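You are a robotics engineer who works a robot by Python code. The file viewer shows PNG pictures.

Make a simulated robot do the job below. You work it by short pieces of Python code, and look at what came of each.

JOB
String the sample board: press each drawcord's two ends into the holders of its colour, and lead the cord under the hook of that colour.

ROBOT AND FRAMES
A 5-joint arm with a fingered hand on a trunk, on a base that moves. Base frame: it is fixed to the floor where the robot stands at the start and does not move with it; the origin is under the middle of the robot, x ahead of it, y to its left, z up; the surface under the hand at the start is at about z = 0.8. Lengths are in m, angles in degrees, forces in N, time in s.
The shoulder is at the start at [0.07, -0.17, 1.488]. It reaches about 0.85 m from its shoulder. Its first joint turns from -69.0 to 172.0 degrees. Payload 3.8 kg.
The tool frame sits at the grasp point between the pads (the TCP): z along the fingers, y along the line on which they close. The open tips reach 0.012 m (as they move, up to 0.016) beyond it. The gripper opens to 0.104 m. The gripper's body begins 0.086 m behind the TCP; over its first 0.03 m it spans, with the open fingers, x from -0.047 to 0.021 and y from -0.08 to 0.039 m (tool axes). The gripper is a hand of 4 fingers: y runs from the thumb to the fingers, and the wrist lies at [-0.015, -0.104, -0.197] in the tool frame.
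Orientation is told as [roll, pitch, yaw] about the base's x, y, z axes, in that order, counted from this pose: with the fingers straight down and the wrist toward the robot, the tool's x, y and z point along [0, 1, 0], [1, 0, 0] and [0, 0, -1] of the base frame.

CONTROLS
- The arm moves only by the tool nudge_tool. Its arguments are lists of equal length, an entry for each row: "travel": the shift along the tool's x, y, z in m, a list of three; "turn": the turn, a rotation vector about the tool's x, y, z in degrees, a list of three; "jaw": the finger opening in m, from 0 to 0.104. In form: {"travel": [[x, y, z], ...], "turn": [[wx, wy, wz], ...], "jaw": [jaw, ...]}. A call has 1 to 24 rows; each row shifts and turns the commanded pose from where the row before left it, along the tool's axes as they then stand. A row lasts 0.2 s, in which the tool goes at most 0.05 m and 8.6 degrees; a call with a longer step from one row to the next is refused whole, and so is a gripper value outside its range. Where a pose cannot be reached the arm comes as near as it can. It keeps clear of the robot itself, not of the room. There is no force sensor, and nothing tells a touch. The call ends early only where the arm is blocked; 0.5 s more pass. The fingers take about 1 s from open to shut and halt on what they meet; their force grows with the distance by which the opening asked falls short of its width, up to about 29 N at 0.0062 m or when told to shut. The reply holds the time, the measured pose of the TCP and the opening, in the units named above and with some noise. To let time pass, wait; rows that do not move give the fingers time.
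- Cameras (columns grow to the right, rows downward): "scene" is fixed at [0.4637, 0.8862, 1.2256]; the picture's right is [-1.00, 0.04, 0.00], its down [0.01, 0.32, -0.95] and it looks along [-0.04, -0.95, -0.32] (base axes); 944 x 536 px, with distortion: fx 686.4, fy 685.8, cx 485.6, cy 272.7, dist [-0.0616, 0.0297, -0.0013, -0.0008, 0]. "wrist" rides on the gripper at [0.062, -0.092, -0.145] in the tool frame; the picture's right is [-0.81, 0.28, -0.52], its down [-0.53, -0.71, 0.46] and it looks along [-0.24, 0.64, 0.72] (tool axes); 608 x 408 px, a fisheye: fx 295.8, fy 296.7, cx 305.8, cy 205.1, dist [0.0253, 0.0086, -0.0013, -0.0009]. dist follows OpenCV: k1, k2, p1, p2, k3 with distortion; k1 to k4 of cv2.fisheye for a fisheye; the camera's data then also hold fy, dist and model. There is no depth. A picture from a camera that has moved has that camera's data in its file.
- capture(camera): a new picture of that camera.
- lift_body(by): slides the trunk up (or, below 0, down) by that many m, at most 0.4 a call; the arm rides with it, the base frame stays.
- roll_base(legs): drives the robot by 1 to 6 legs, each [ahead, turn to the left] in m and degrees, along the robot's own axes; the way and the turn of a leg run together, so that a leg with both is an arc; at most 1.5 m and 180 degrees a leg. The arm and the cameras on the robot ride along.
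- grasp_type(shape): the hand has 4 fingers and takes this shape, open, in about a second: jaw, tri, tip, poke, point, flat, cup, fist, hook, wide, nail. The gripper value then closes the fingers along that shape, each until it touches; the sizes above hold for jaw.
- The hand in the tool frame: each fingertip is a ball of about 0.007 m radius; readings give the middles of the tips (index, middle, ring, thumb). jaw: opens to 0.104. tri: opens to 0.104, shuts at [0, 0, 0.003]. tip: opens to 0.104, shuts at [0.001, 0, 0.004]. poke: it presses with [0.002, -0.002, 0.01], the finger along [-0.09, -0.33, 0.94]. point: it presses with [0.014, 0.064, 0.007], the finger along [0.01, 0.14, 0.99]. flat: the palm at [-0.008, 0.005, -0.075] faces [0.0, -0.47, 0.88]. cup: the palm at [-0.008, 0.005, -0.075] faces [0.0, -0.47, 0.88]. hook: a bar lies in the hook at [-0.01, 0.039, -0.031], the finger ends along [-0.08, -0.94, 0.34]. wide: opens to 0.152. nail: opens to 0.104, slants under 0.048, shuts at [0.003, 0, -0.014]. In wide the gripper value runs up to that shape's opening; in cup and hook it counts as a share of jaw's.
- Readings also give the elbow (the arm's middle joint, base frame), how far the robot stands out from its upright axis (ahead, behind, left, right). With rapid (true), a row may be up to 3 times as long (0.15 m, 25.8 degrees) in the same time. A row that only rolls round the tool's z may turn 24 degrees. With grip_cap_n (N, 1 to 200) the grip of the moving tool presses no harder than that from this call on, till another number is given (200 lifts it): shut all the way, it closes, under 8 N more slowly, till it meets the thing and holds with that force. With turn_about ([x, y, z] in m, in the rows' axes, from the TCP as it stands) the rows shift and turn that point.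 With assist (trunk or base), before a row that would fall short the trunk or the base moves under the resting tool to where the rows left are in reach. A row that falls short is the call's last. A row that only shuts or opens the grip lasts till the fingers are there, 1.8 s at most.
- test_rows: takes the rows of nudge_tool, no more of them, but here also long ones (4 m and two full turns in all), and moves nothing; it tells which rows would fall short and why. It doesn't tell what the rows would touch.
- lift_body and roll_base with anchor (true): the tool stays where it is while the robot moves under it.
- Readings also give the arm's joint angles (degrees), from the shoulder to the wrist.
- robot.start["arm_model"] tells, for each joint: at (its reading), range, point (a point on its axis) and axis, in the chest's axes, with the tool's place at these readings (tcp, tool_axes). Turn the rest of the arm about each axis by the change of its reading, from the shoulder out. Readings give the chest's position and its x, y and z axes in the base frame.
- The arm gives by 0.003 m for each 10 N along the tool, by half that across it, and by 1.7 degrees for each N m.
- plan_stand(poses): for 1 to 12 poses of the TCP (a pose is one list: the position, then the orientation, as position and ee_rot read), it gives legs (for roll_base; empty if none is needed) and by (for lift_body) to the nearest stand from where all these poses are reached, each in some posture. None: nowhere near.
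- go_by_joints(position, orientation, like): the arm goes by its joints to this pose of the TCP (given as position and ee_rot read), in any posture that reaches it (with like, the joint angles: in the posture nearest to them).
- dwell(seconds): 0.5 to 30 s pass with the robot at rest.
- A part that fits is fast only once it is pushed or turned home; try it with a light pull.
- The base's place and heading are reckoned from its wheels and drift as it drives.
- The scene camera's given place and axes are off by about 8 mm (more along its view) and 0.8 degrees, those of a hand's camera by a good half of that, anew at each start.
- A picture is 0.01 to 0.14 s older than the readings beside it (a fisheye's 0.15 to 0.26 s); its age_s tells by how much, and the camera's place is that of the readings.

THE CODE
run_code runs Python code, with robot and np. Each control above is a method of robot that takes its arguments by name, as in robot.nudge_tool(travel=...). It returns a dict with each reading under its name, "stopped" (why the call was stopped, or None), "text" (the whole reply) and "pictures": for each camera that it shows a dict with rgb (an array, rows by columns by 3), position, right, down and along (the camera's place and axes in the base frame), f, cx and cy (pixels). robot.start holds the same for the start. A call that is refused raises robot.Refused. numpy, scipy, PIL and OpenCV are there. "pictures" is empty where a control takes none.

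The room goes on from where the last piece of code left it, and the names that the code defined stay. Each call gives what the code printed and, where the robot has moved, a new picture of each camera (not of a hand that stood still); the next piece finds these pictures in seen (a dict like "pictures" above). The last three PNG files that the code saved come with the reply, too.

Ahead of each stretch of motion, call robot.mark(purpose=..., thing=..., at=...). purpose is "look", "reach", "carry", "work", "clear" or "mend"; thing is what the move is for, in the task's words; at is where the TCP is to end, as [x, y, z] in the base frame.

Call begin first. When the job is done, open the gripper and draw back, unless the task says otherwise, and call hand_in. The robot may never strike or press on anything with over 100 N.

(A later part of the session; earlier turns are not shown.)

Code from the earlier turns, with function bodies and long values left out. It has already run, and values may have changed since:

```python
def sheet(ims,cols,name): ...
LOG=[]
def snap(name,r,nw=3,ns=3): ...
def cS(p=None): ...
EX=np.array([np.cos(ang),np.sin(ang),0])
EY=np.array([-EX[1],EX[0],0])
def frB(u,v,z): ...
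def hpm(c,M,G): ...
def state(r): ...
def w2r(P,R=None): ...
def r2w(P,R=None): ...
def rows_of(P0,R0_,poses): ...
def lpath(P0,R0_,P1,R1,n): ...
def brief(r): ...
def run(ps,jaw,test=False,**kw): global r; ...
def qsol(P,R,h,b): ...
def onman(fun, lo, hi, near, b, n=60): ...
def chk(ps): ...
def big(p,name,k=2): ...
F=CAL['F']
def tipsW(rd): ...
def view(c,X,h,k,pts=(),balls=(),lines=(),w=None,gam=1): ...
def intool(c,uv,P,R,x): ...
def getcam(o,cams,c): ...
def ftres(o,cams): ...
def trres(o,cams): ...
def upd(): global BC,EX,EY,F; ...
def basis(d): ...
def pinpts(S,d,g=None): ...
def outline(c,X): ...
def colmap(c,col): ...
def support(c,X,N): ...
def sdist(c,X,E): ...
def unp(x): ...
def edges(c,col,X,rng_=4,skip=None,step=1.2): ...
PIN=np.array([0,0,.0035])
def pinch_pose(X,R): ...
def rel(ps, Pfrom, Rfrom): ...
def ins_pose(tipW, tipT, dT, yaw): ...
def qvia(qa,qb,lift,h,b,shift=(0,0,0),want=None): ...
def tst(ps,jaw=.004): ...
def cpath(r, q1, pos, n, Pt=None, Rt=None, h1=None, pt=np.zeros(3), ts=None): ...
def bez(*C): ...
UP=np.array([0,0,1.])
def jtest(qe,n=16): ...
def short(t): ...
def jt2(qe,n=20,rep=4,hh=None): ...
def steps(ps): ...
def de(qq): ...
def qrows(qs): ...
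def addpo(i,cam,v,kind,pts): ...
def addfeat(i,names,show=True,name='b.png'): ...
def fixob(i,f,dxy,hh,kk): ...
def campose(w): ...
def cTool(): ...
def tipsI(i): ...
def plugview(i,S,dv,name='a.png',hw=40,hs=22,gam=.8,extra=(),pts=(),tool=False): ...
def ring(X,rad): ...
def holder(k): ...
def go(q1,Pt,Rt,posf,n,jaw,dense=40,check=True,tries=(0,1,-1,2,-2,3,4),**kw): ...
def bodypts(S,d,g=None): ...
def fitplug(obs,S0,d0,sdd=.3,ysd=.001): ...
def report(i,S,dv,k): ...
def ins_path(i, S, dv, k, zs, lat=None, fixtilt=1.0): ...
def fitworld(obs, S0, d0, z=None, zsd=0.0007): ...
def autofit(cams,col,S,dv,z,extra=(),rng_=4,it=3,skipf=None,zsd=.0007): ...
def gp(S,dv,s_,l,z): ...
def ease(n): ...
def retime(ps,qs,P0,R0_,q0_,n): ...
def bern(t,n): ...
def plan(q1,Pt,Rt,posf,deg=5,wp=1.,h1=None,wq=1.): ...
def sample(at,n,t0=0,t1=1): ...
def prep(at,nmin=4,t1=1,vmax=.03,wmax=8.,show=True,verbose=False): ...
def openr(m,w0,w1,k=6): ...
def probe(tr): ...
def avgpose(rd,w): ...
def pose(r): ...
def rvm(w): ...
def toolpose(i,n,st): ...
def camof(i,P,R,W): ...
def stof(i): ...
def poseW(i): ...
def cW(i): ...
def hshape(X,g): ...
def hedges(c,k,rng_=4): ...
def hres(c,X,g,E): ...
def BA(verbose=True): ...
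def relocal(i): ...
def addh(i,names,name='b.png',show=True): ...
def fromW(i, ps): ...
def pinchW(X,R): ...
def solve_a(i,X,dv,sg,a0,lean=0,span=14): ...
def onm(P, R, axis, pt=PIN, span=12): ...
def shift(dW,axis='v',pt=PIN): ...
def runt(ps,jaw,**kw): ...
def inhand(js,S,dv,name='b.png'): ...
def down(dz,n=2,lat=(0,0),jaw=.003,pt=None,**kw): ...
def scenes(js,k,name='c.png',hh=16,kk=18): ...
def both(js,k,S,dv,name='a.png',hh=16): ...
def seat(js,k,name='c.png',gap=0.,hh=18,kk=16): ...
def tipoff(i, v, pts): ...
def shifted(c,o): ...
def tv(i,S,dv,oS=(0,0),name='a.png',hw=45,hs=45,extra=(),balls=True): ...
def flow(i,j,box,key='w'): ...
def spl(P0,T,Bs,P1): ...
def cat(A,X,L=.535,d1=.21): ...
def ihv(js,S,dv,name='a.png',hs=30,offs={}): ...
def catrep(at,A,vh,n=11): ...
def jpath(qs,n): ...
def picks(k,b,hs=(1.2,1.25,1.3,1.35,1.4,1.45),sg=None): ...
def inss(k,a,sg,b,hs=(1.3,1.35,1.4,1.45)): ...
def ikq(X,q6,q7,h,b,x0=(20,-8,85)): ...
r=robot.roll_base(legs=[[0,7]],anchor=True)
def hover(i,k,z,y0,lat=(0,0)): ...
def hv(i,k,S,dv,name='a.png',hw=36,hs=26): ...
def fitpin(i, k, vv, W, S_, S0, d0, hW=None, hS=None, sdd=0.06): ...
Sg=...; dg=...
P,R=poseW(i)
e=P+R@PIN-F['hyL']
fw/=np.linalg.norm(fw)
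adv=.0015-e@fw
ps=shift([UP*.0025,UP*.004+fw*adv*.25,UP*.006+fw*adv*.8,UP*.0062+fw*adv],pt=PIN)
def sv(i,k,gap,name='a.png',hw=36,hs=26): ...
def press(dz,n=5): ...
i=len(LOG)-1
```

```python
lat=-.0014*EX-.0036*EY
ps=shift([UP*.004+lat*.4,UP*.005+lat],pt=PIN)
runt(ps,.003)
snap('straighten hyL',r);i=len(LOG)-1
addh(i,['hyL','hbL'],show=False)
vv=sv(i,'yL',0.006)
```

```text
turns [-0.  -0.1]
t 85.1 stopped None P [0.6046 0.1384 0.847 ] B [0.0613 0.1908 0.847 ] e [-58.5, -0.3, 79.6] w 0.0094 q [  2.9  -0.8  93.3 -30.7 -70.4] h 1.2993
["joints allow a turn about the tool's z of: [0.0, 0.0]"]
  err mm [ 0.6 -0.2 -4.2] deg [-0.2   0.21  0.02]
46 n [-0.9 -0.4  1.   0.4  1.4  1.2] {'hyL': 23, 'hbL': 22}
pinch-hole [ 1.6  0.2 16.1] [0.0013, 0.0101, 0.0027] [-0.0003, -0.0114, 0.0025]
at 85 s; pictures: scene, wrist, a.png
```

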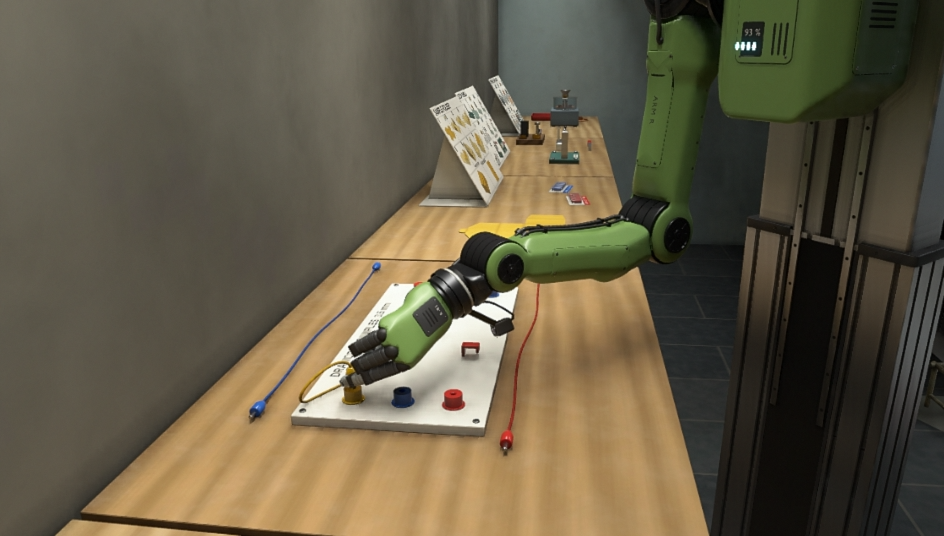

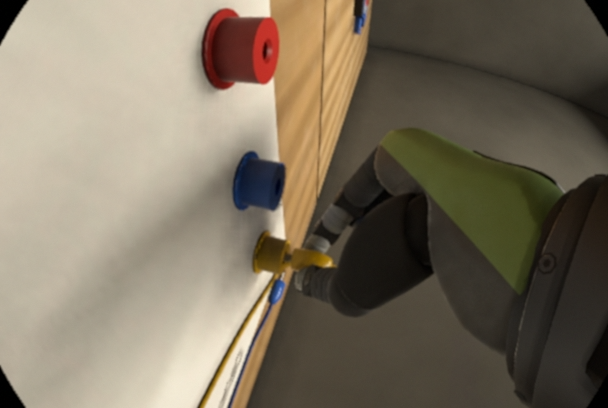

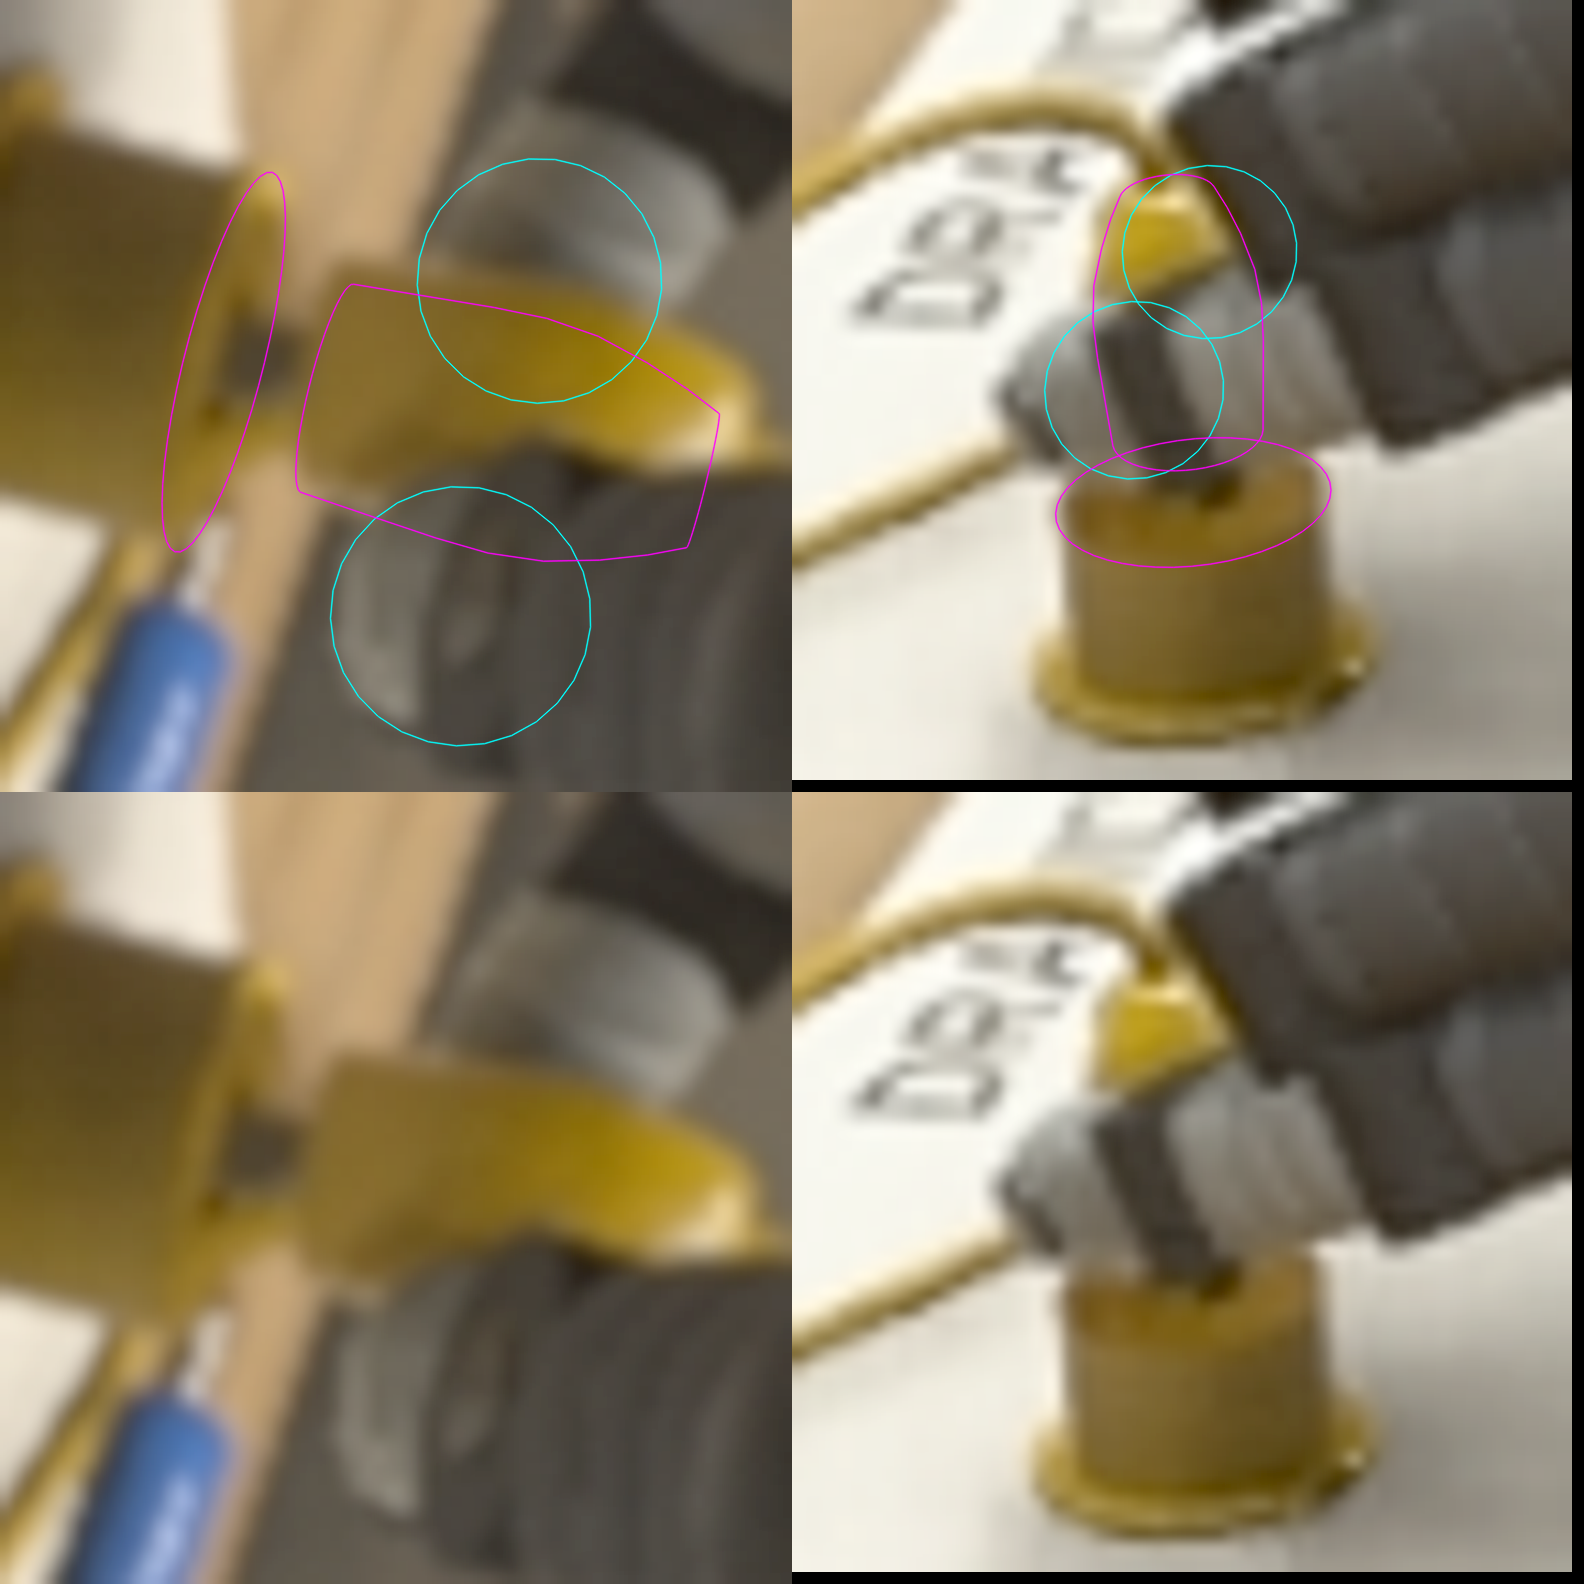

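```python
lat=-.0022*EY
ps=shift([lat*.6,lat-UP*.001],pt=PIN)
runt(ps,.003)
snap('straighten2 hyL',r);i=len(LOG)-1
addh(i,['hyL','hbL'],show=False)
vv=sv(i,'yL',0.003)
```

```text
turns [-0.1 -0.1]
t 85.9 stopped None P [0.6045 0.1365 0.8473] B [0.0616 0.189  0.8473] e [-58.6, -0.3, 79.6] w 0.0093 q [  2.7  -0.7  93.5 -30.6 -70.4] h 1.2993
["joints allow a turn about the tool's z of: [0.0, 0.0]"]
  err mm [0.3 0.3 1.3] deg [ 0.03 -0.14  0.06]
47 n [-0.9 -0.7  0.8  0.4  0.7  1.7] {'hyL': 23, 'hbL': 29}
pinch-hole [ 1.9 -1.9 16.2] [0.0013, 0.0101, 0.0027] [0.0012, -0.0106, 0.0019]
at 86 s; pictures: scene, wrist, a.png
```

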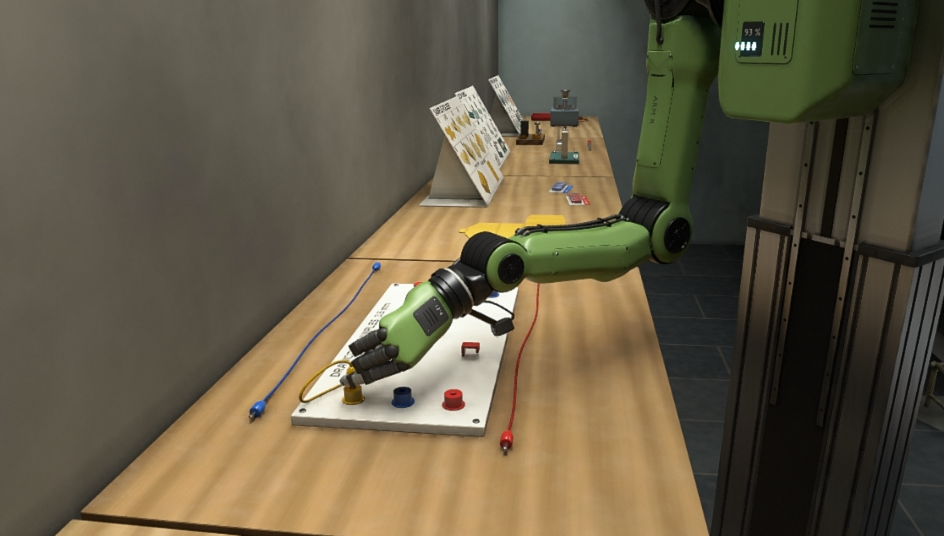

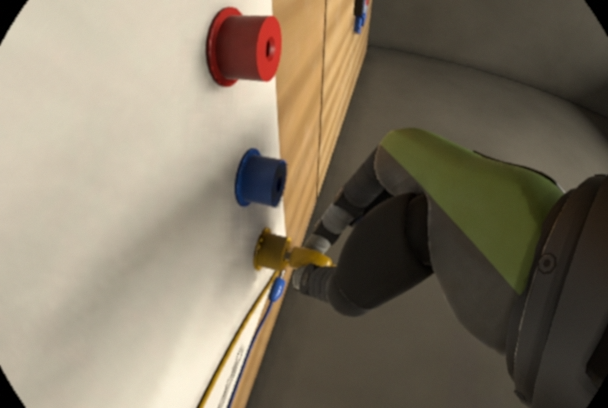

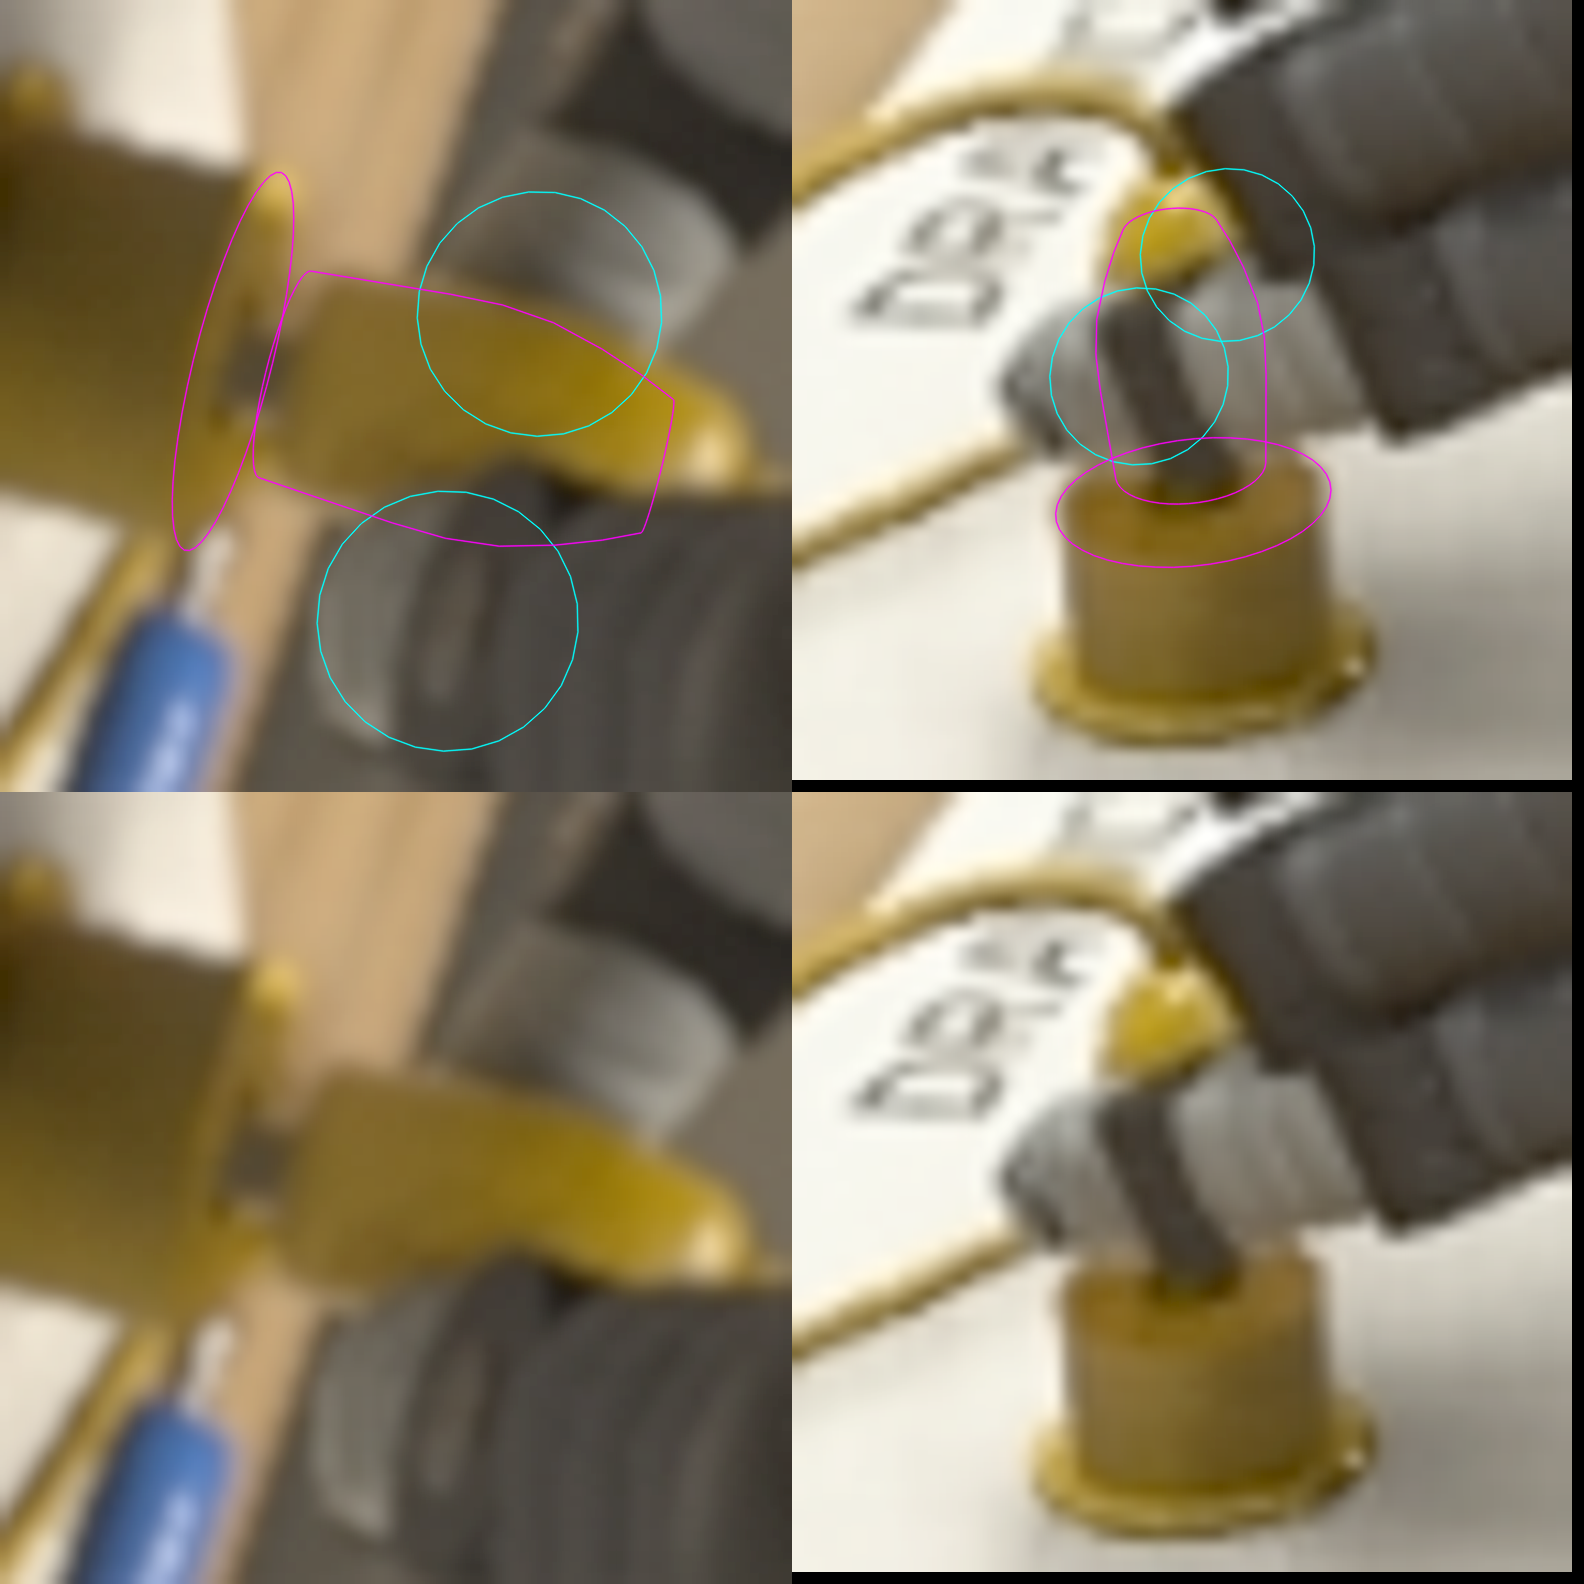

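```python
lat=-.0007*EY
ps=shift([lat*.5-UP*.002,lat-UP*.004],pt=PIN)
runt(ps,.003)
snap('press2 hyL',r);i=len(LOG)-1
addh(i,['hyL','hbL'],show=False)
vv=sv(i,'yL',0.0)
```

```text
turns [-0. -0.]
t 86.6 stopped None P [0.6048 0.1369 0.8437] B [0.0618 0.1894 0.8437] e [-58.6, -0.2, 79.6] w 0.0093 q [  2.7  -0.7  92.7 -29.7 -70.4] h 1.2993
["joints allow a turn about the tool's z of: [0.0, 0.0]"]
  err mm [0.5 1.1 0.4] deg [-0.01 -0.03  0.07]
48 n [-1.4 -1.8  2.5 -0.2 -0.3  1.4] {'hyL': 21, 'hbL': 18}
pinch-hole [ 1.9 -2.6 14.4] [0.0013, 0.0101, 0.0027] [0.0012, -0.0106, 0.0019]
at 87 s; pictures: scene, wrist, a.png
```

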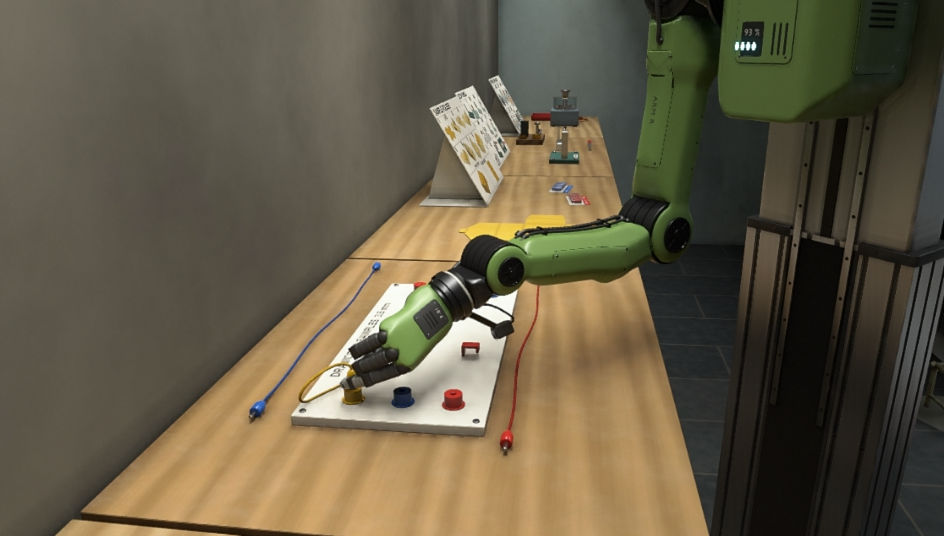

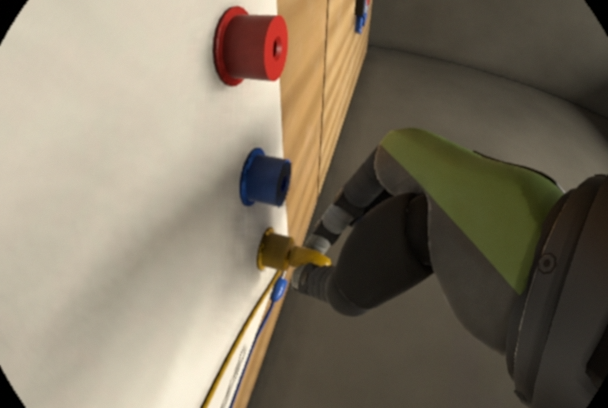

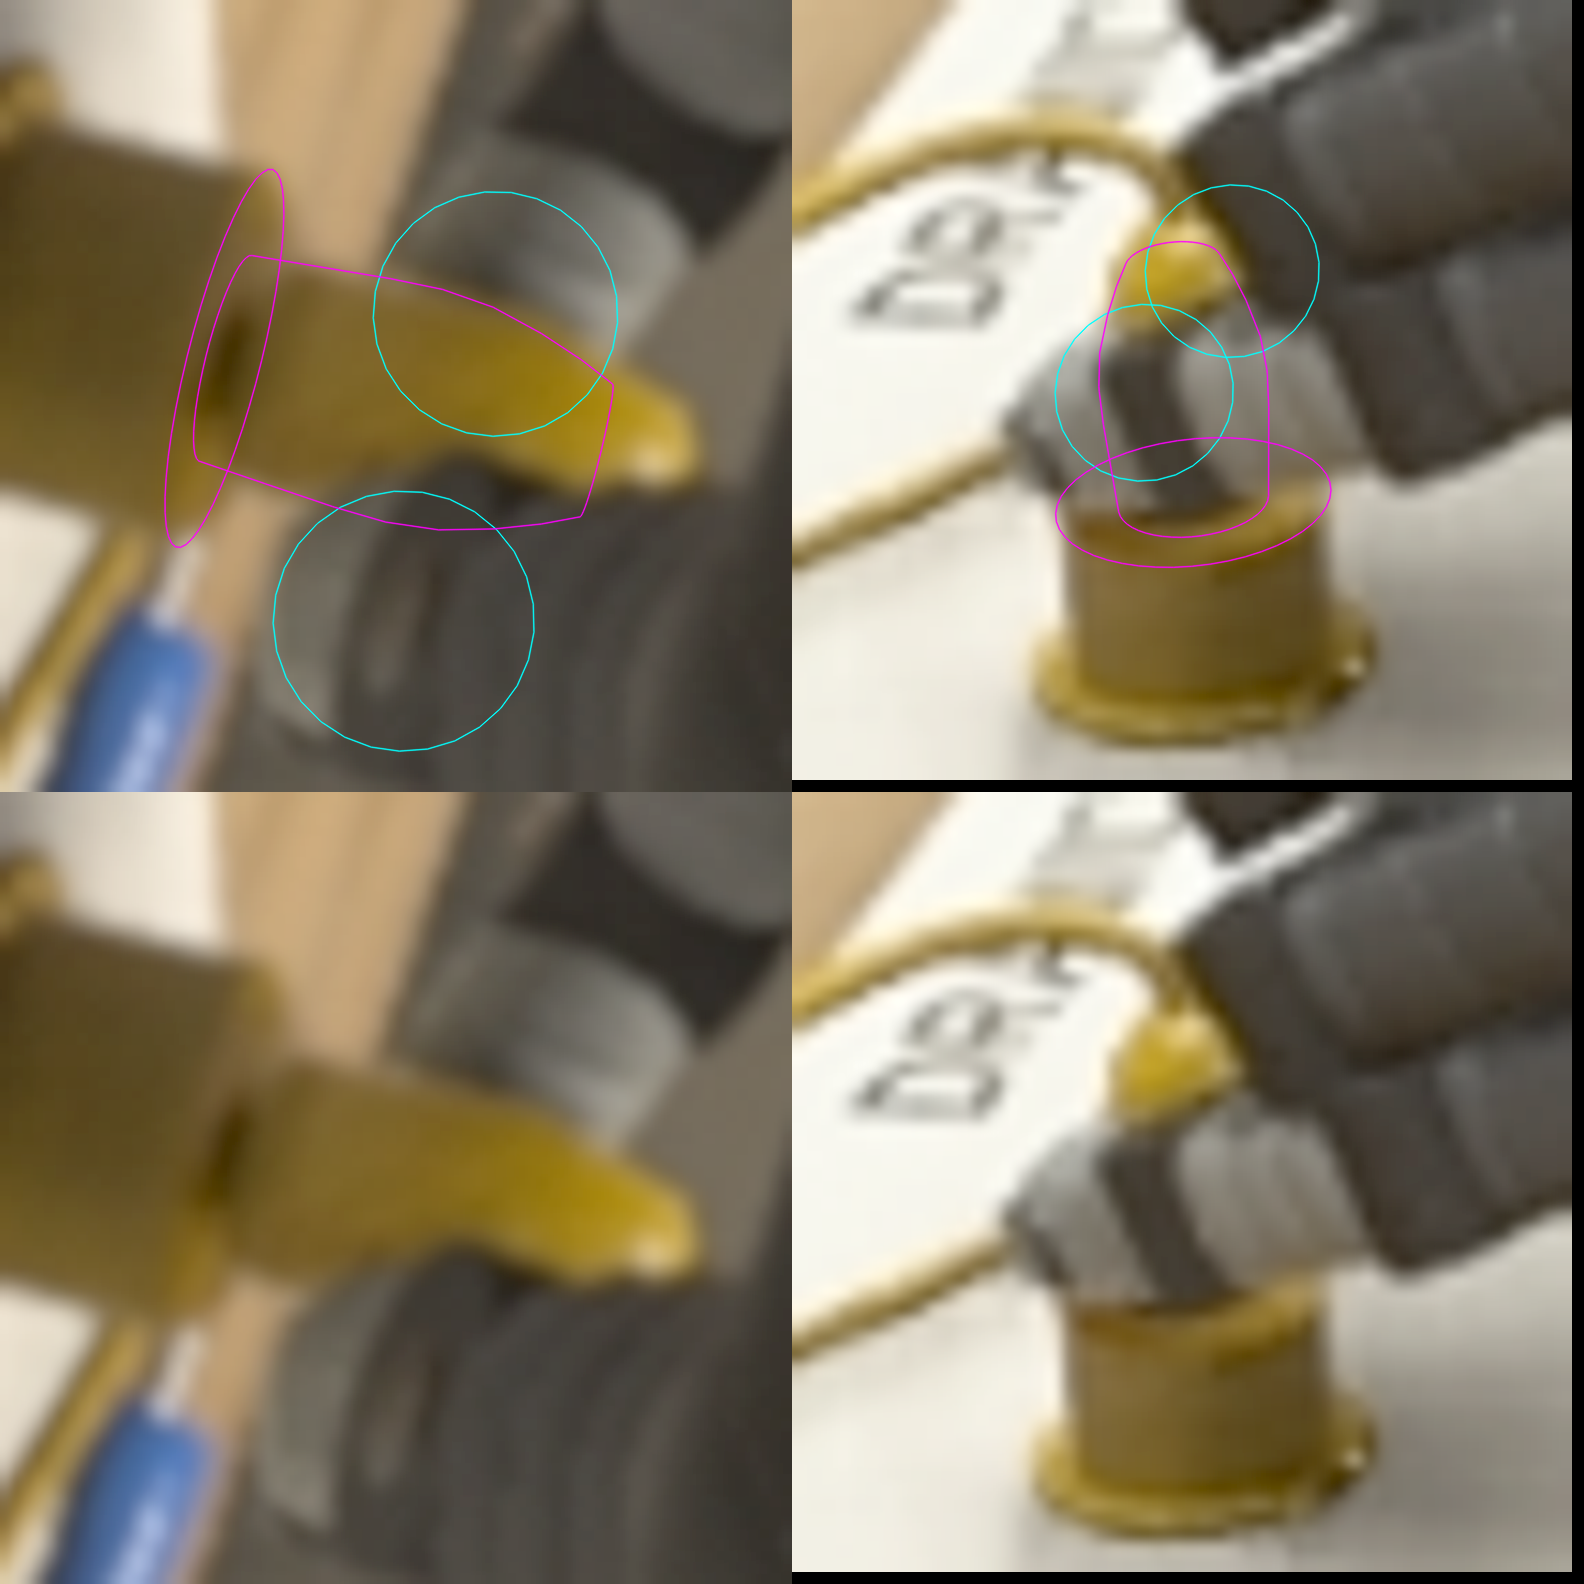

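```python
down(.0045,2,pt=PIN)
snap('press3 hyL',r);i=len(LOG)-1
addh(i,['hyL','hbL'],show=False)
vv=sv(i,'yL',0.0)
```

```text
turns [-0. -0.]
t 87.3 stopped None P [0.6046 0.1365 0.8427] B [0.0617 0.189  0.8427] e [-59.0, -0.5, 79.6] w 0.0093 q [  2.7  -0.6  92.1 -28.9 -70.4] h 1.2998
["joints allow a turn about the tool's z of: [0.0, 0.0]"]
  err mm [-0.2 -0.4  3.5] deg [ 0.11 -0.36  0.01]
49 n [-1.  -1.6  1.   0.4  0.7  2.3] {'hyL': 19, 'hbL': 22}
pinch-hole [ 2.1 -2.8 11.9] [0.0002, 0.0107, 0.0043] [0.0002, -0.0114, 0.0021]
at 87 s; pictures: scene, wrist, a.png
```

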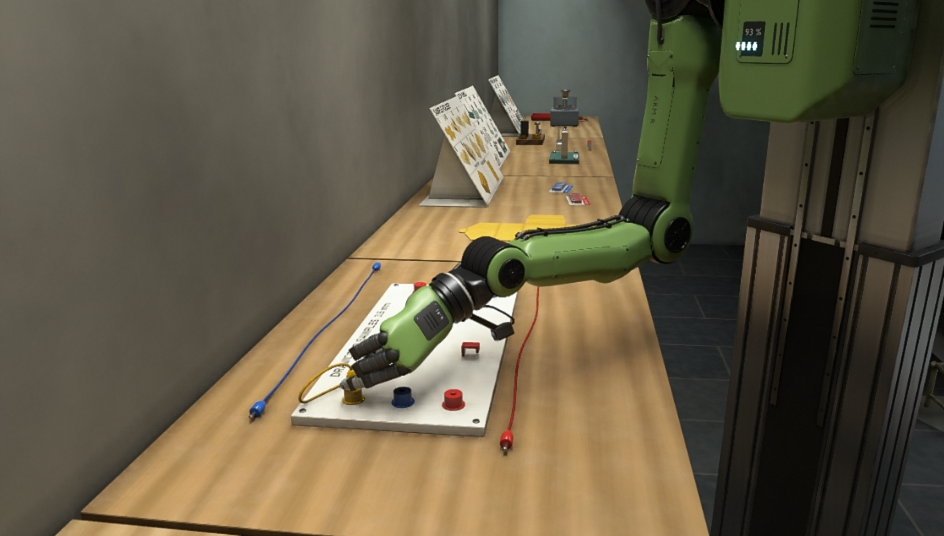

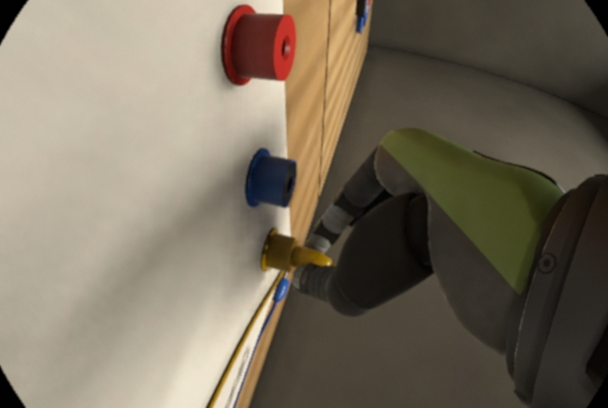

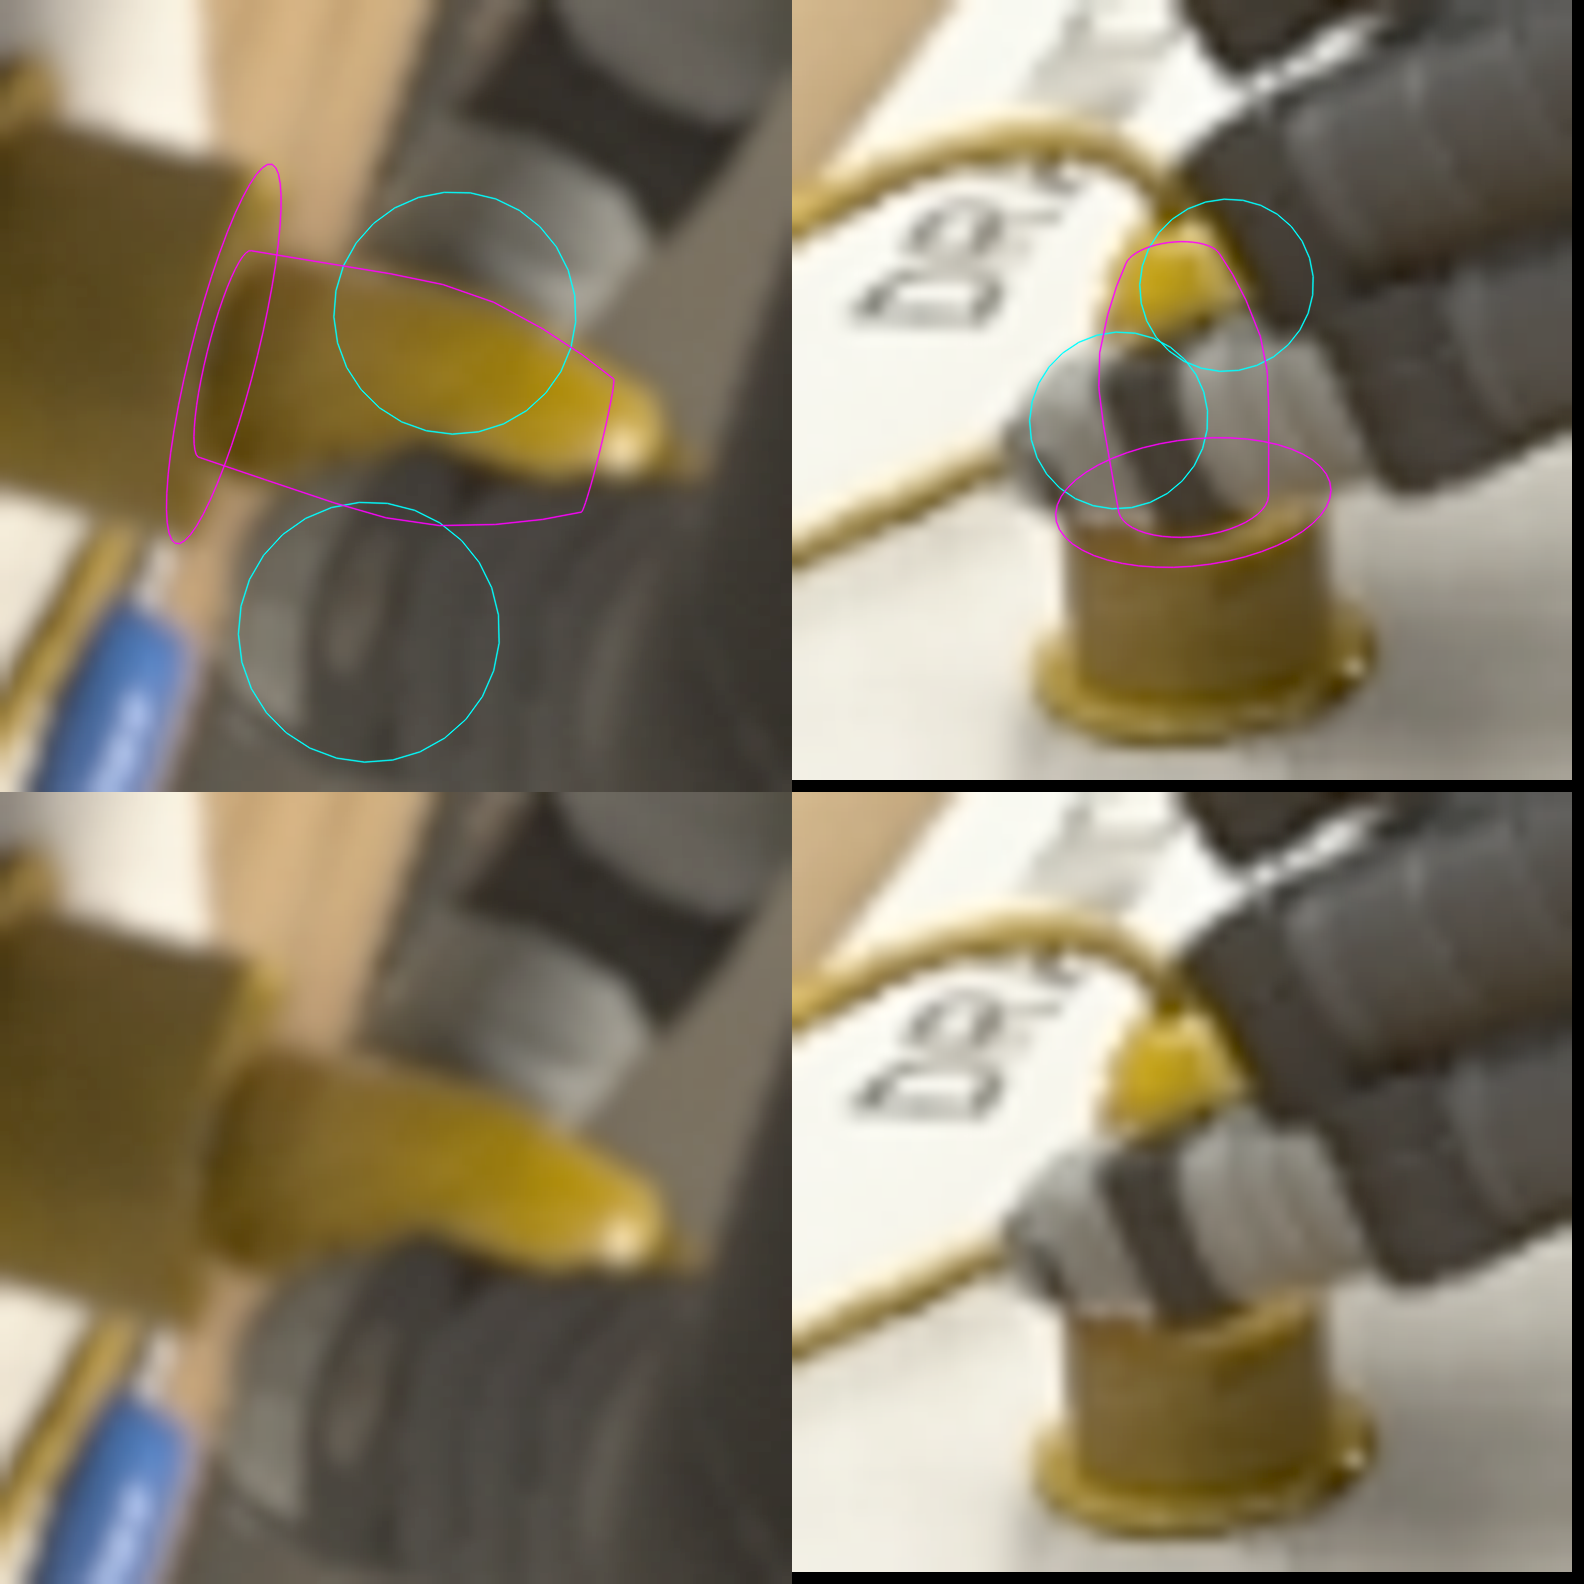

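```python
robot.mark(purpose='clear',thing='yellow drawcord left end',at=[0.604,0.137,0.843])
ps=shift([UP*.005,UP*.009,UP*.0105],pt=PIN)
runt(ps,[.003,.003,.028])
snap('open hyL',r);i=len(LOG)-1
addh(i,['hyL','hbL'],show=False)
vv=sv(i,'yL',0.0)
```

```text
turns [0. 0. 0.]
t 88.4 stopped None P [0.6026 0.1336 0.8427] B [0.0602 0.1858 0.8427] e [-58.1, 0.3, 79.4] w 0.0178 q [  2.3  -0.6  93.5 -30.9 -70.3] h 1.2993
["joints allow a turn about the tool's z of: [0.0, 0.0]"]
  err mm [ -2.   -2.9 -10.5] deg [-0.56  1.03 -0.12]
50 n [-1.4 -1.6  0.2 -0.1 -0.5  1.6] {'hyL': 17, 'hbL': 15}
pinch-hole [ 0.1 -6.  11.1] [0.0005, 0.017, 0.0041] [0.0, -0.0136, 0.002]
at 89 s; pictures: scene, wrist, a.png
```

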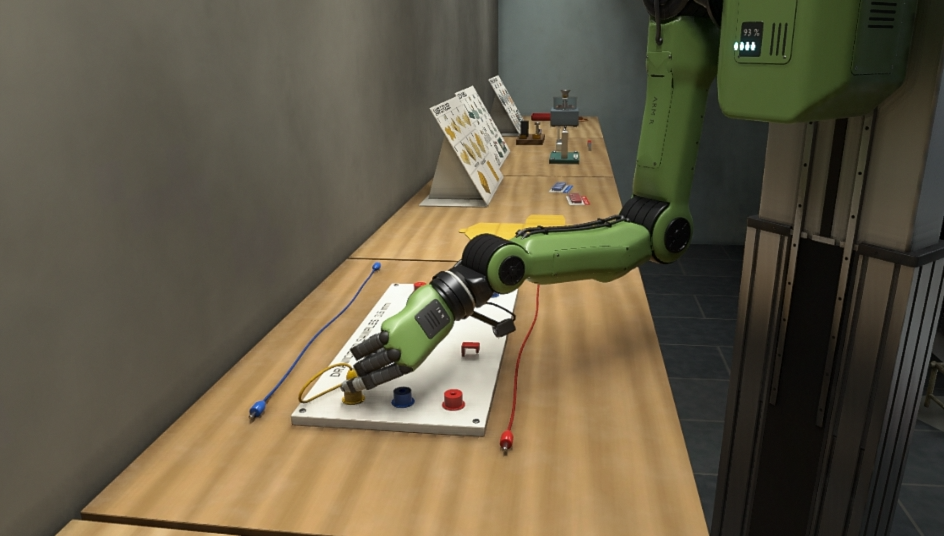

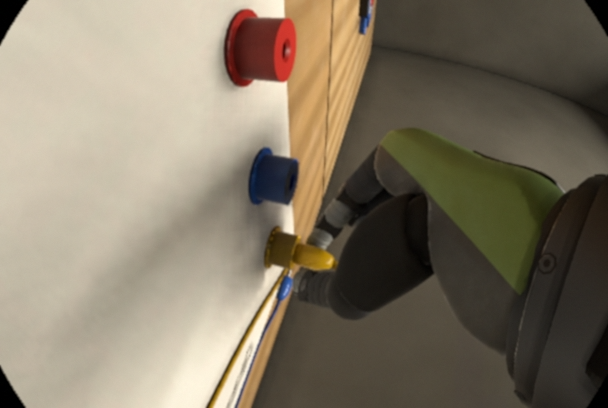

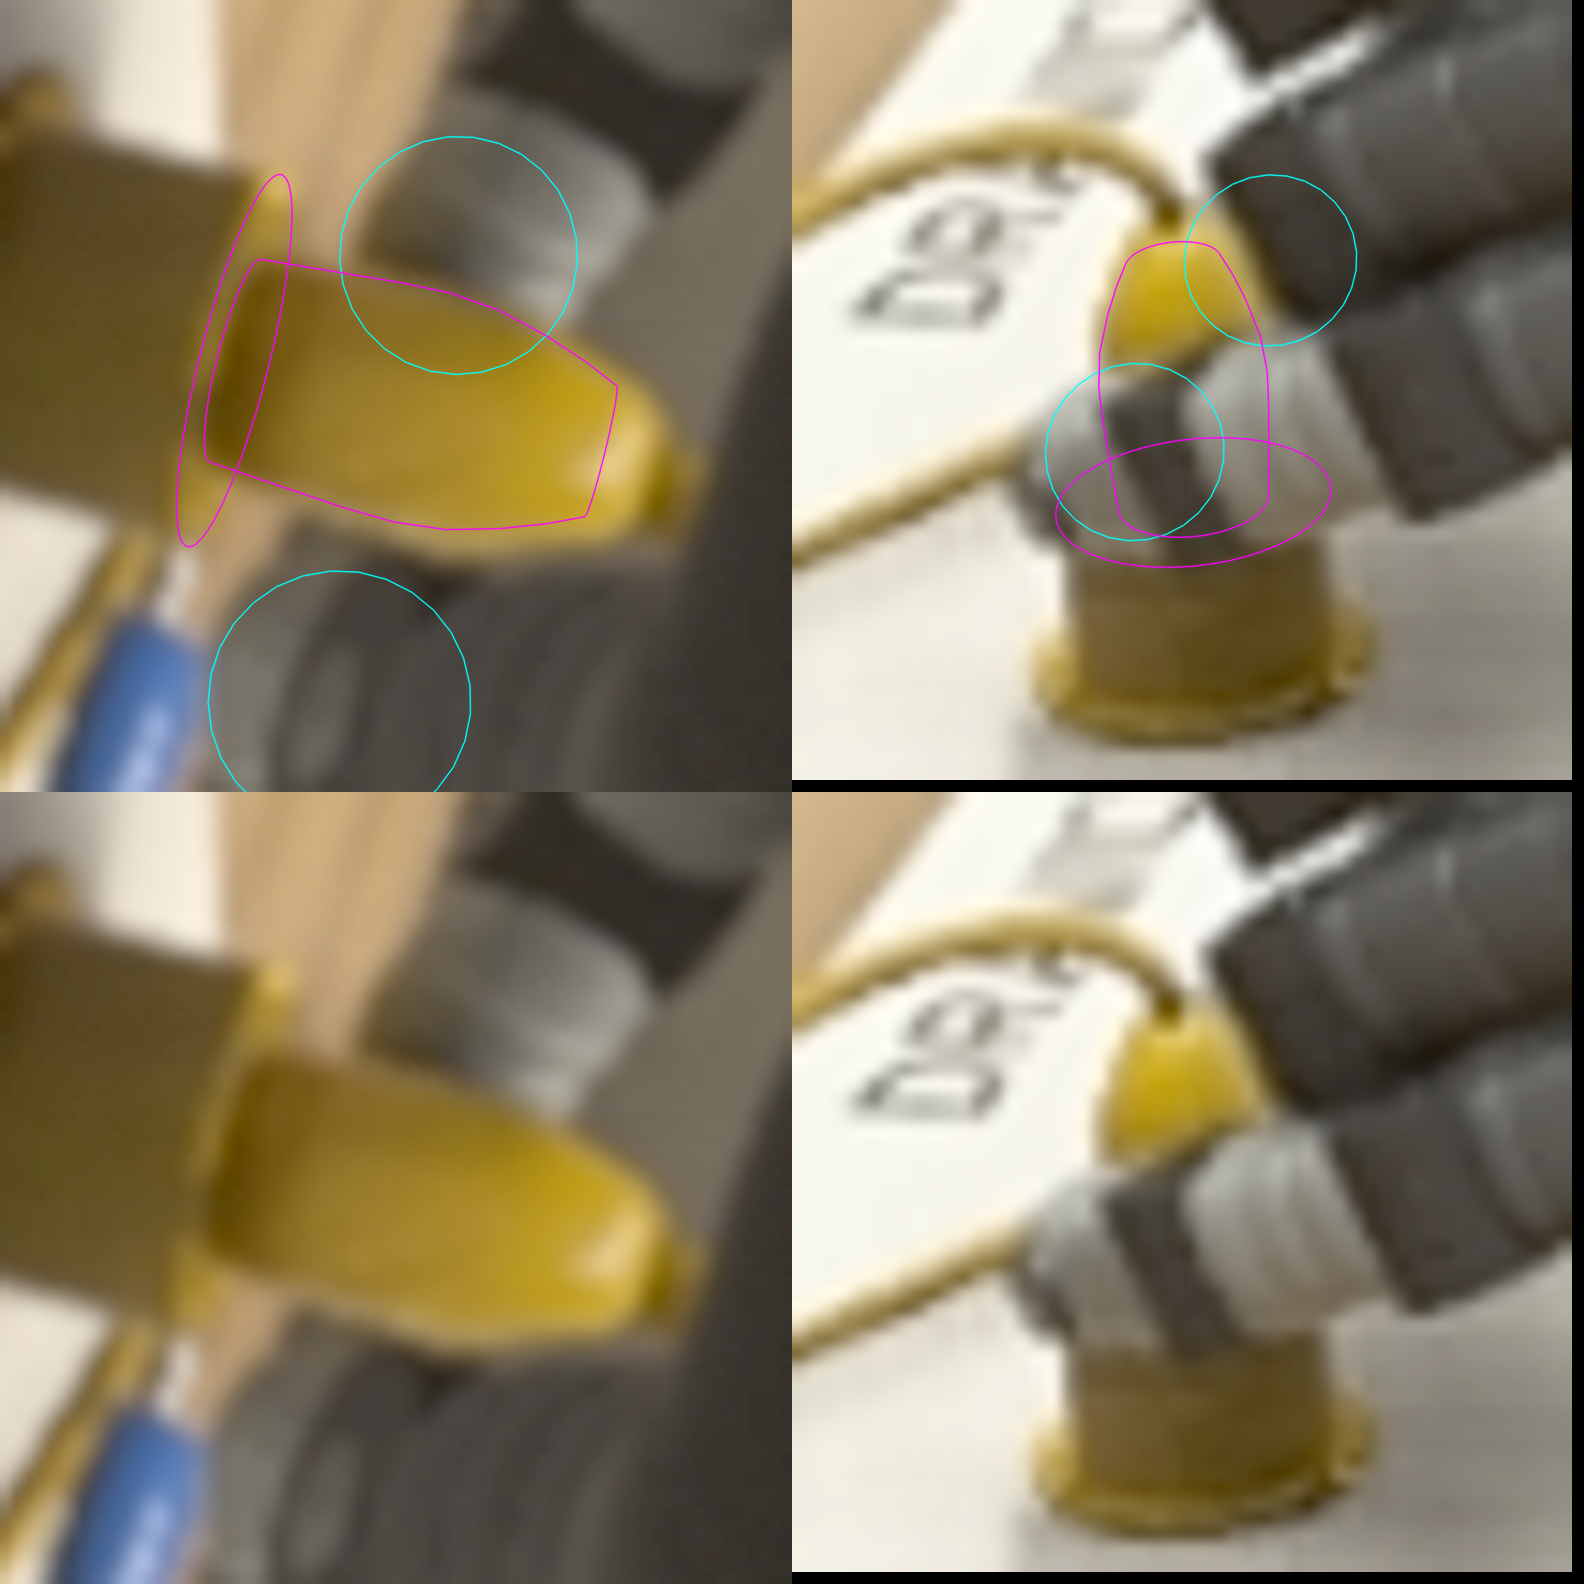

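```python
c=cS(LOG[39]['s']);Xk=frB(.03,.01,.82)
def box(u0,u1,v0,v1,z0,z1):
    p=lambda u,v,z:frB(u,v,z)
    return [[p(u0,v0,z),p(u1,v0,z),p(u1,v1,z),p(u0,v1,z),p(u0,v0,z)] for z in (z0,z1)]
HK={'y':(.062,.018),'b':(0,-.012),'r':(-.062,.0475)}
ln=sum([box(u-.012,u+.012,v-.005,v+.005,.815,.831) for u,v in HK.values()],[])
v1=view(c,frB(0,.02,.82),32,12,w=64,gam=.8,lines=ln);v2=view(c,frB(0,.02,.82),32,12,w=64,gam=.8)
sheet([v1,v2],1,'a.png')
c2=cW(27);sheet([view(c2,frB(u,v,.823),20,14,gam=.8) for u,v in HK.values()],3,'b.png')
```

```text
at 89 s; pictures: a.png, b.png
```

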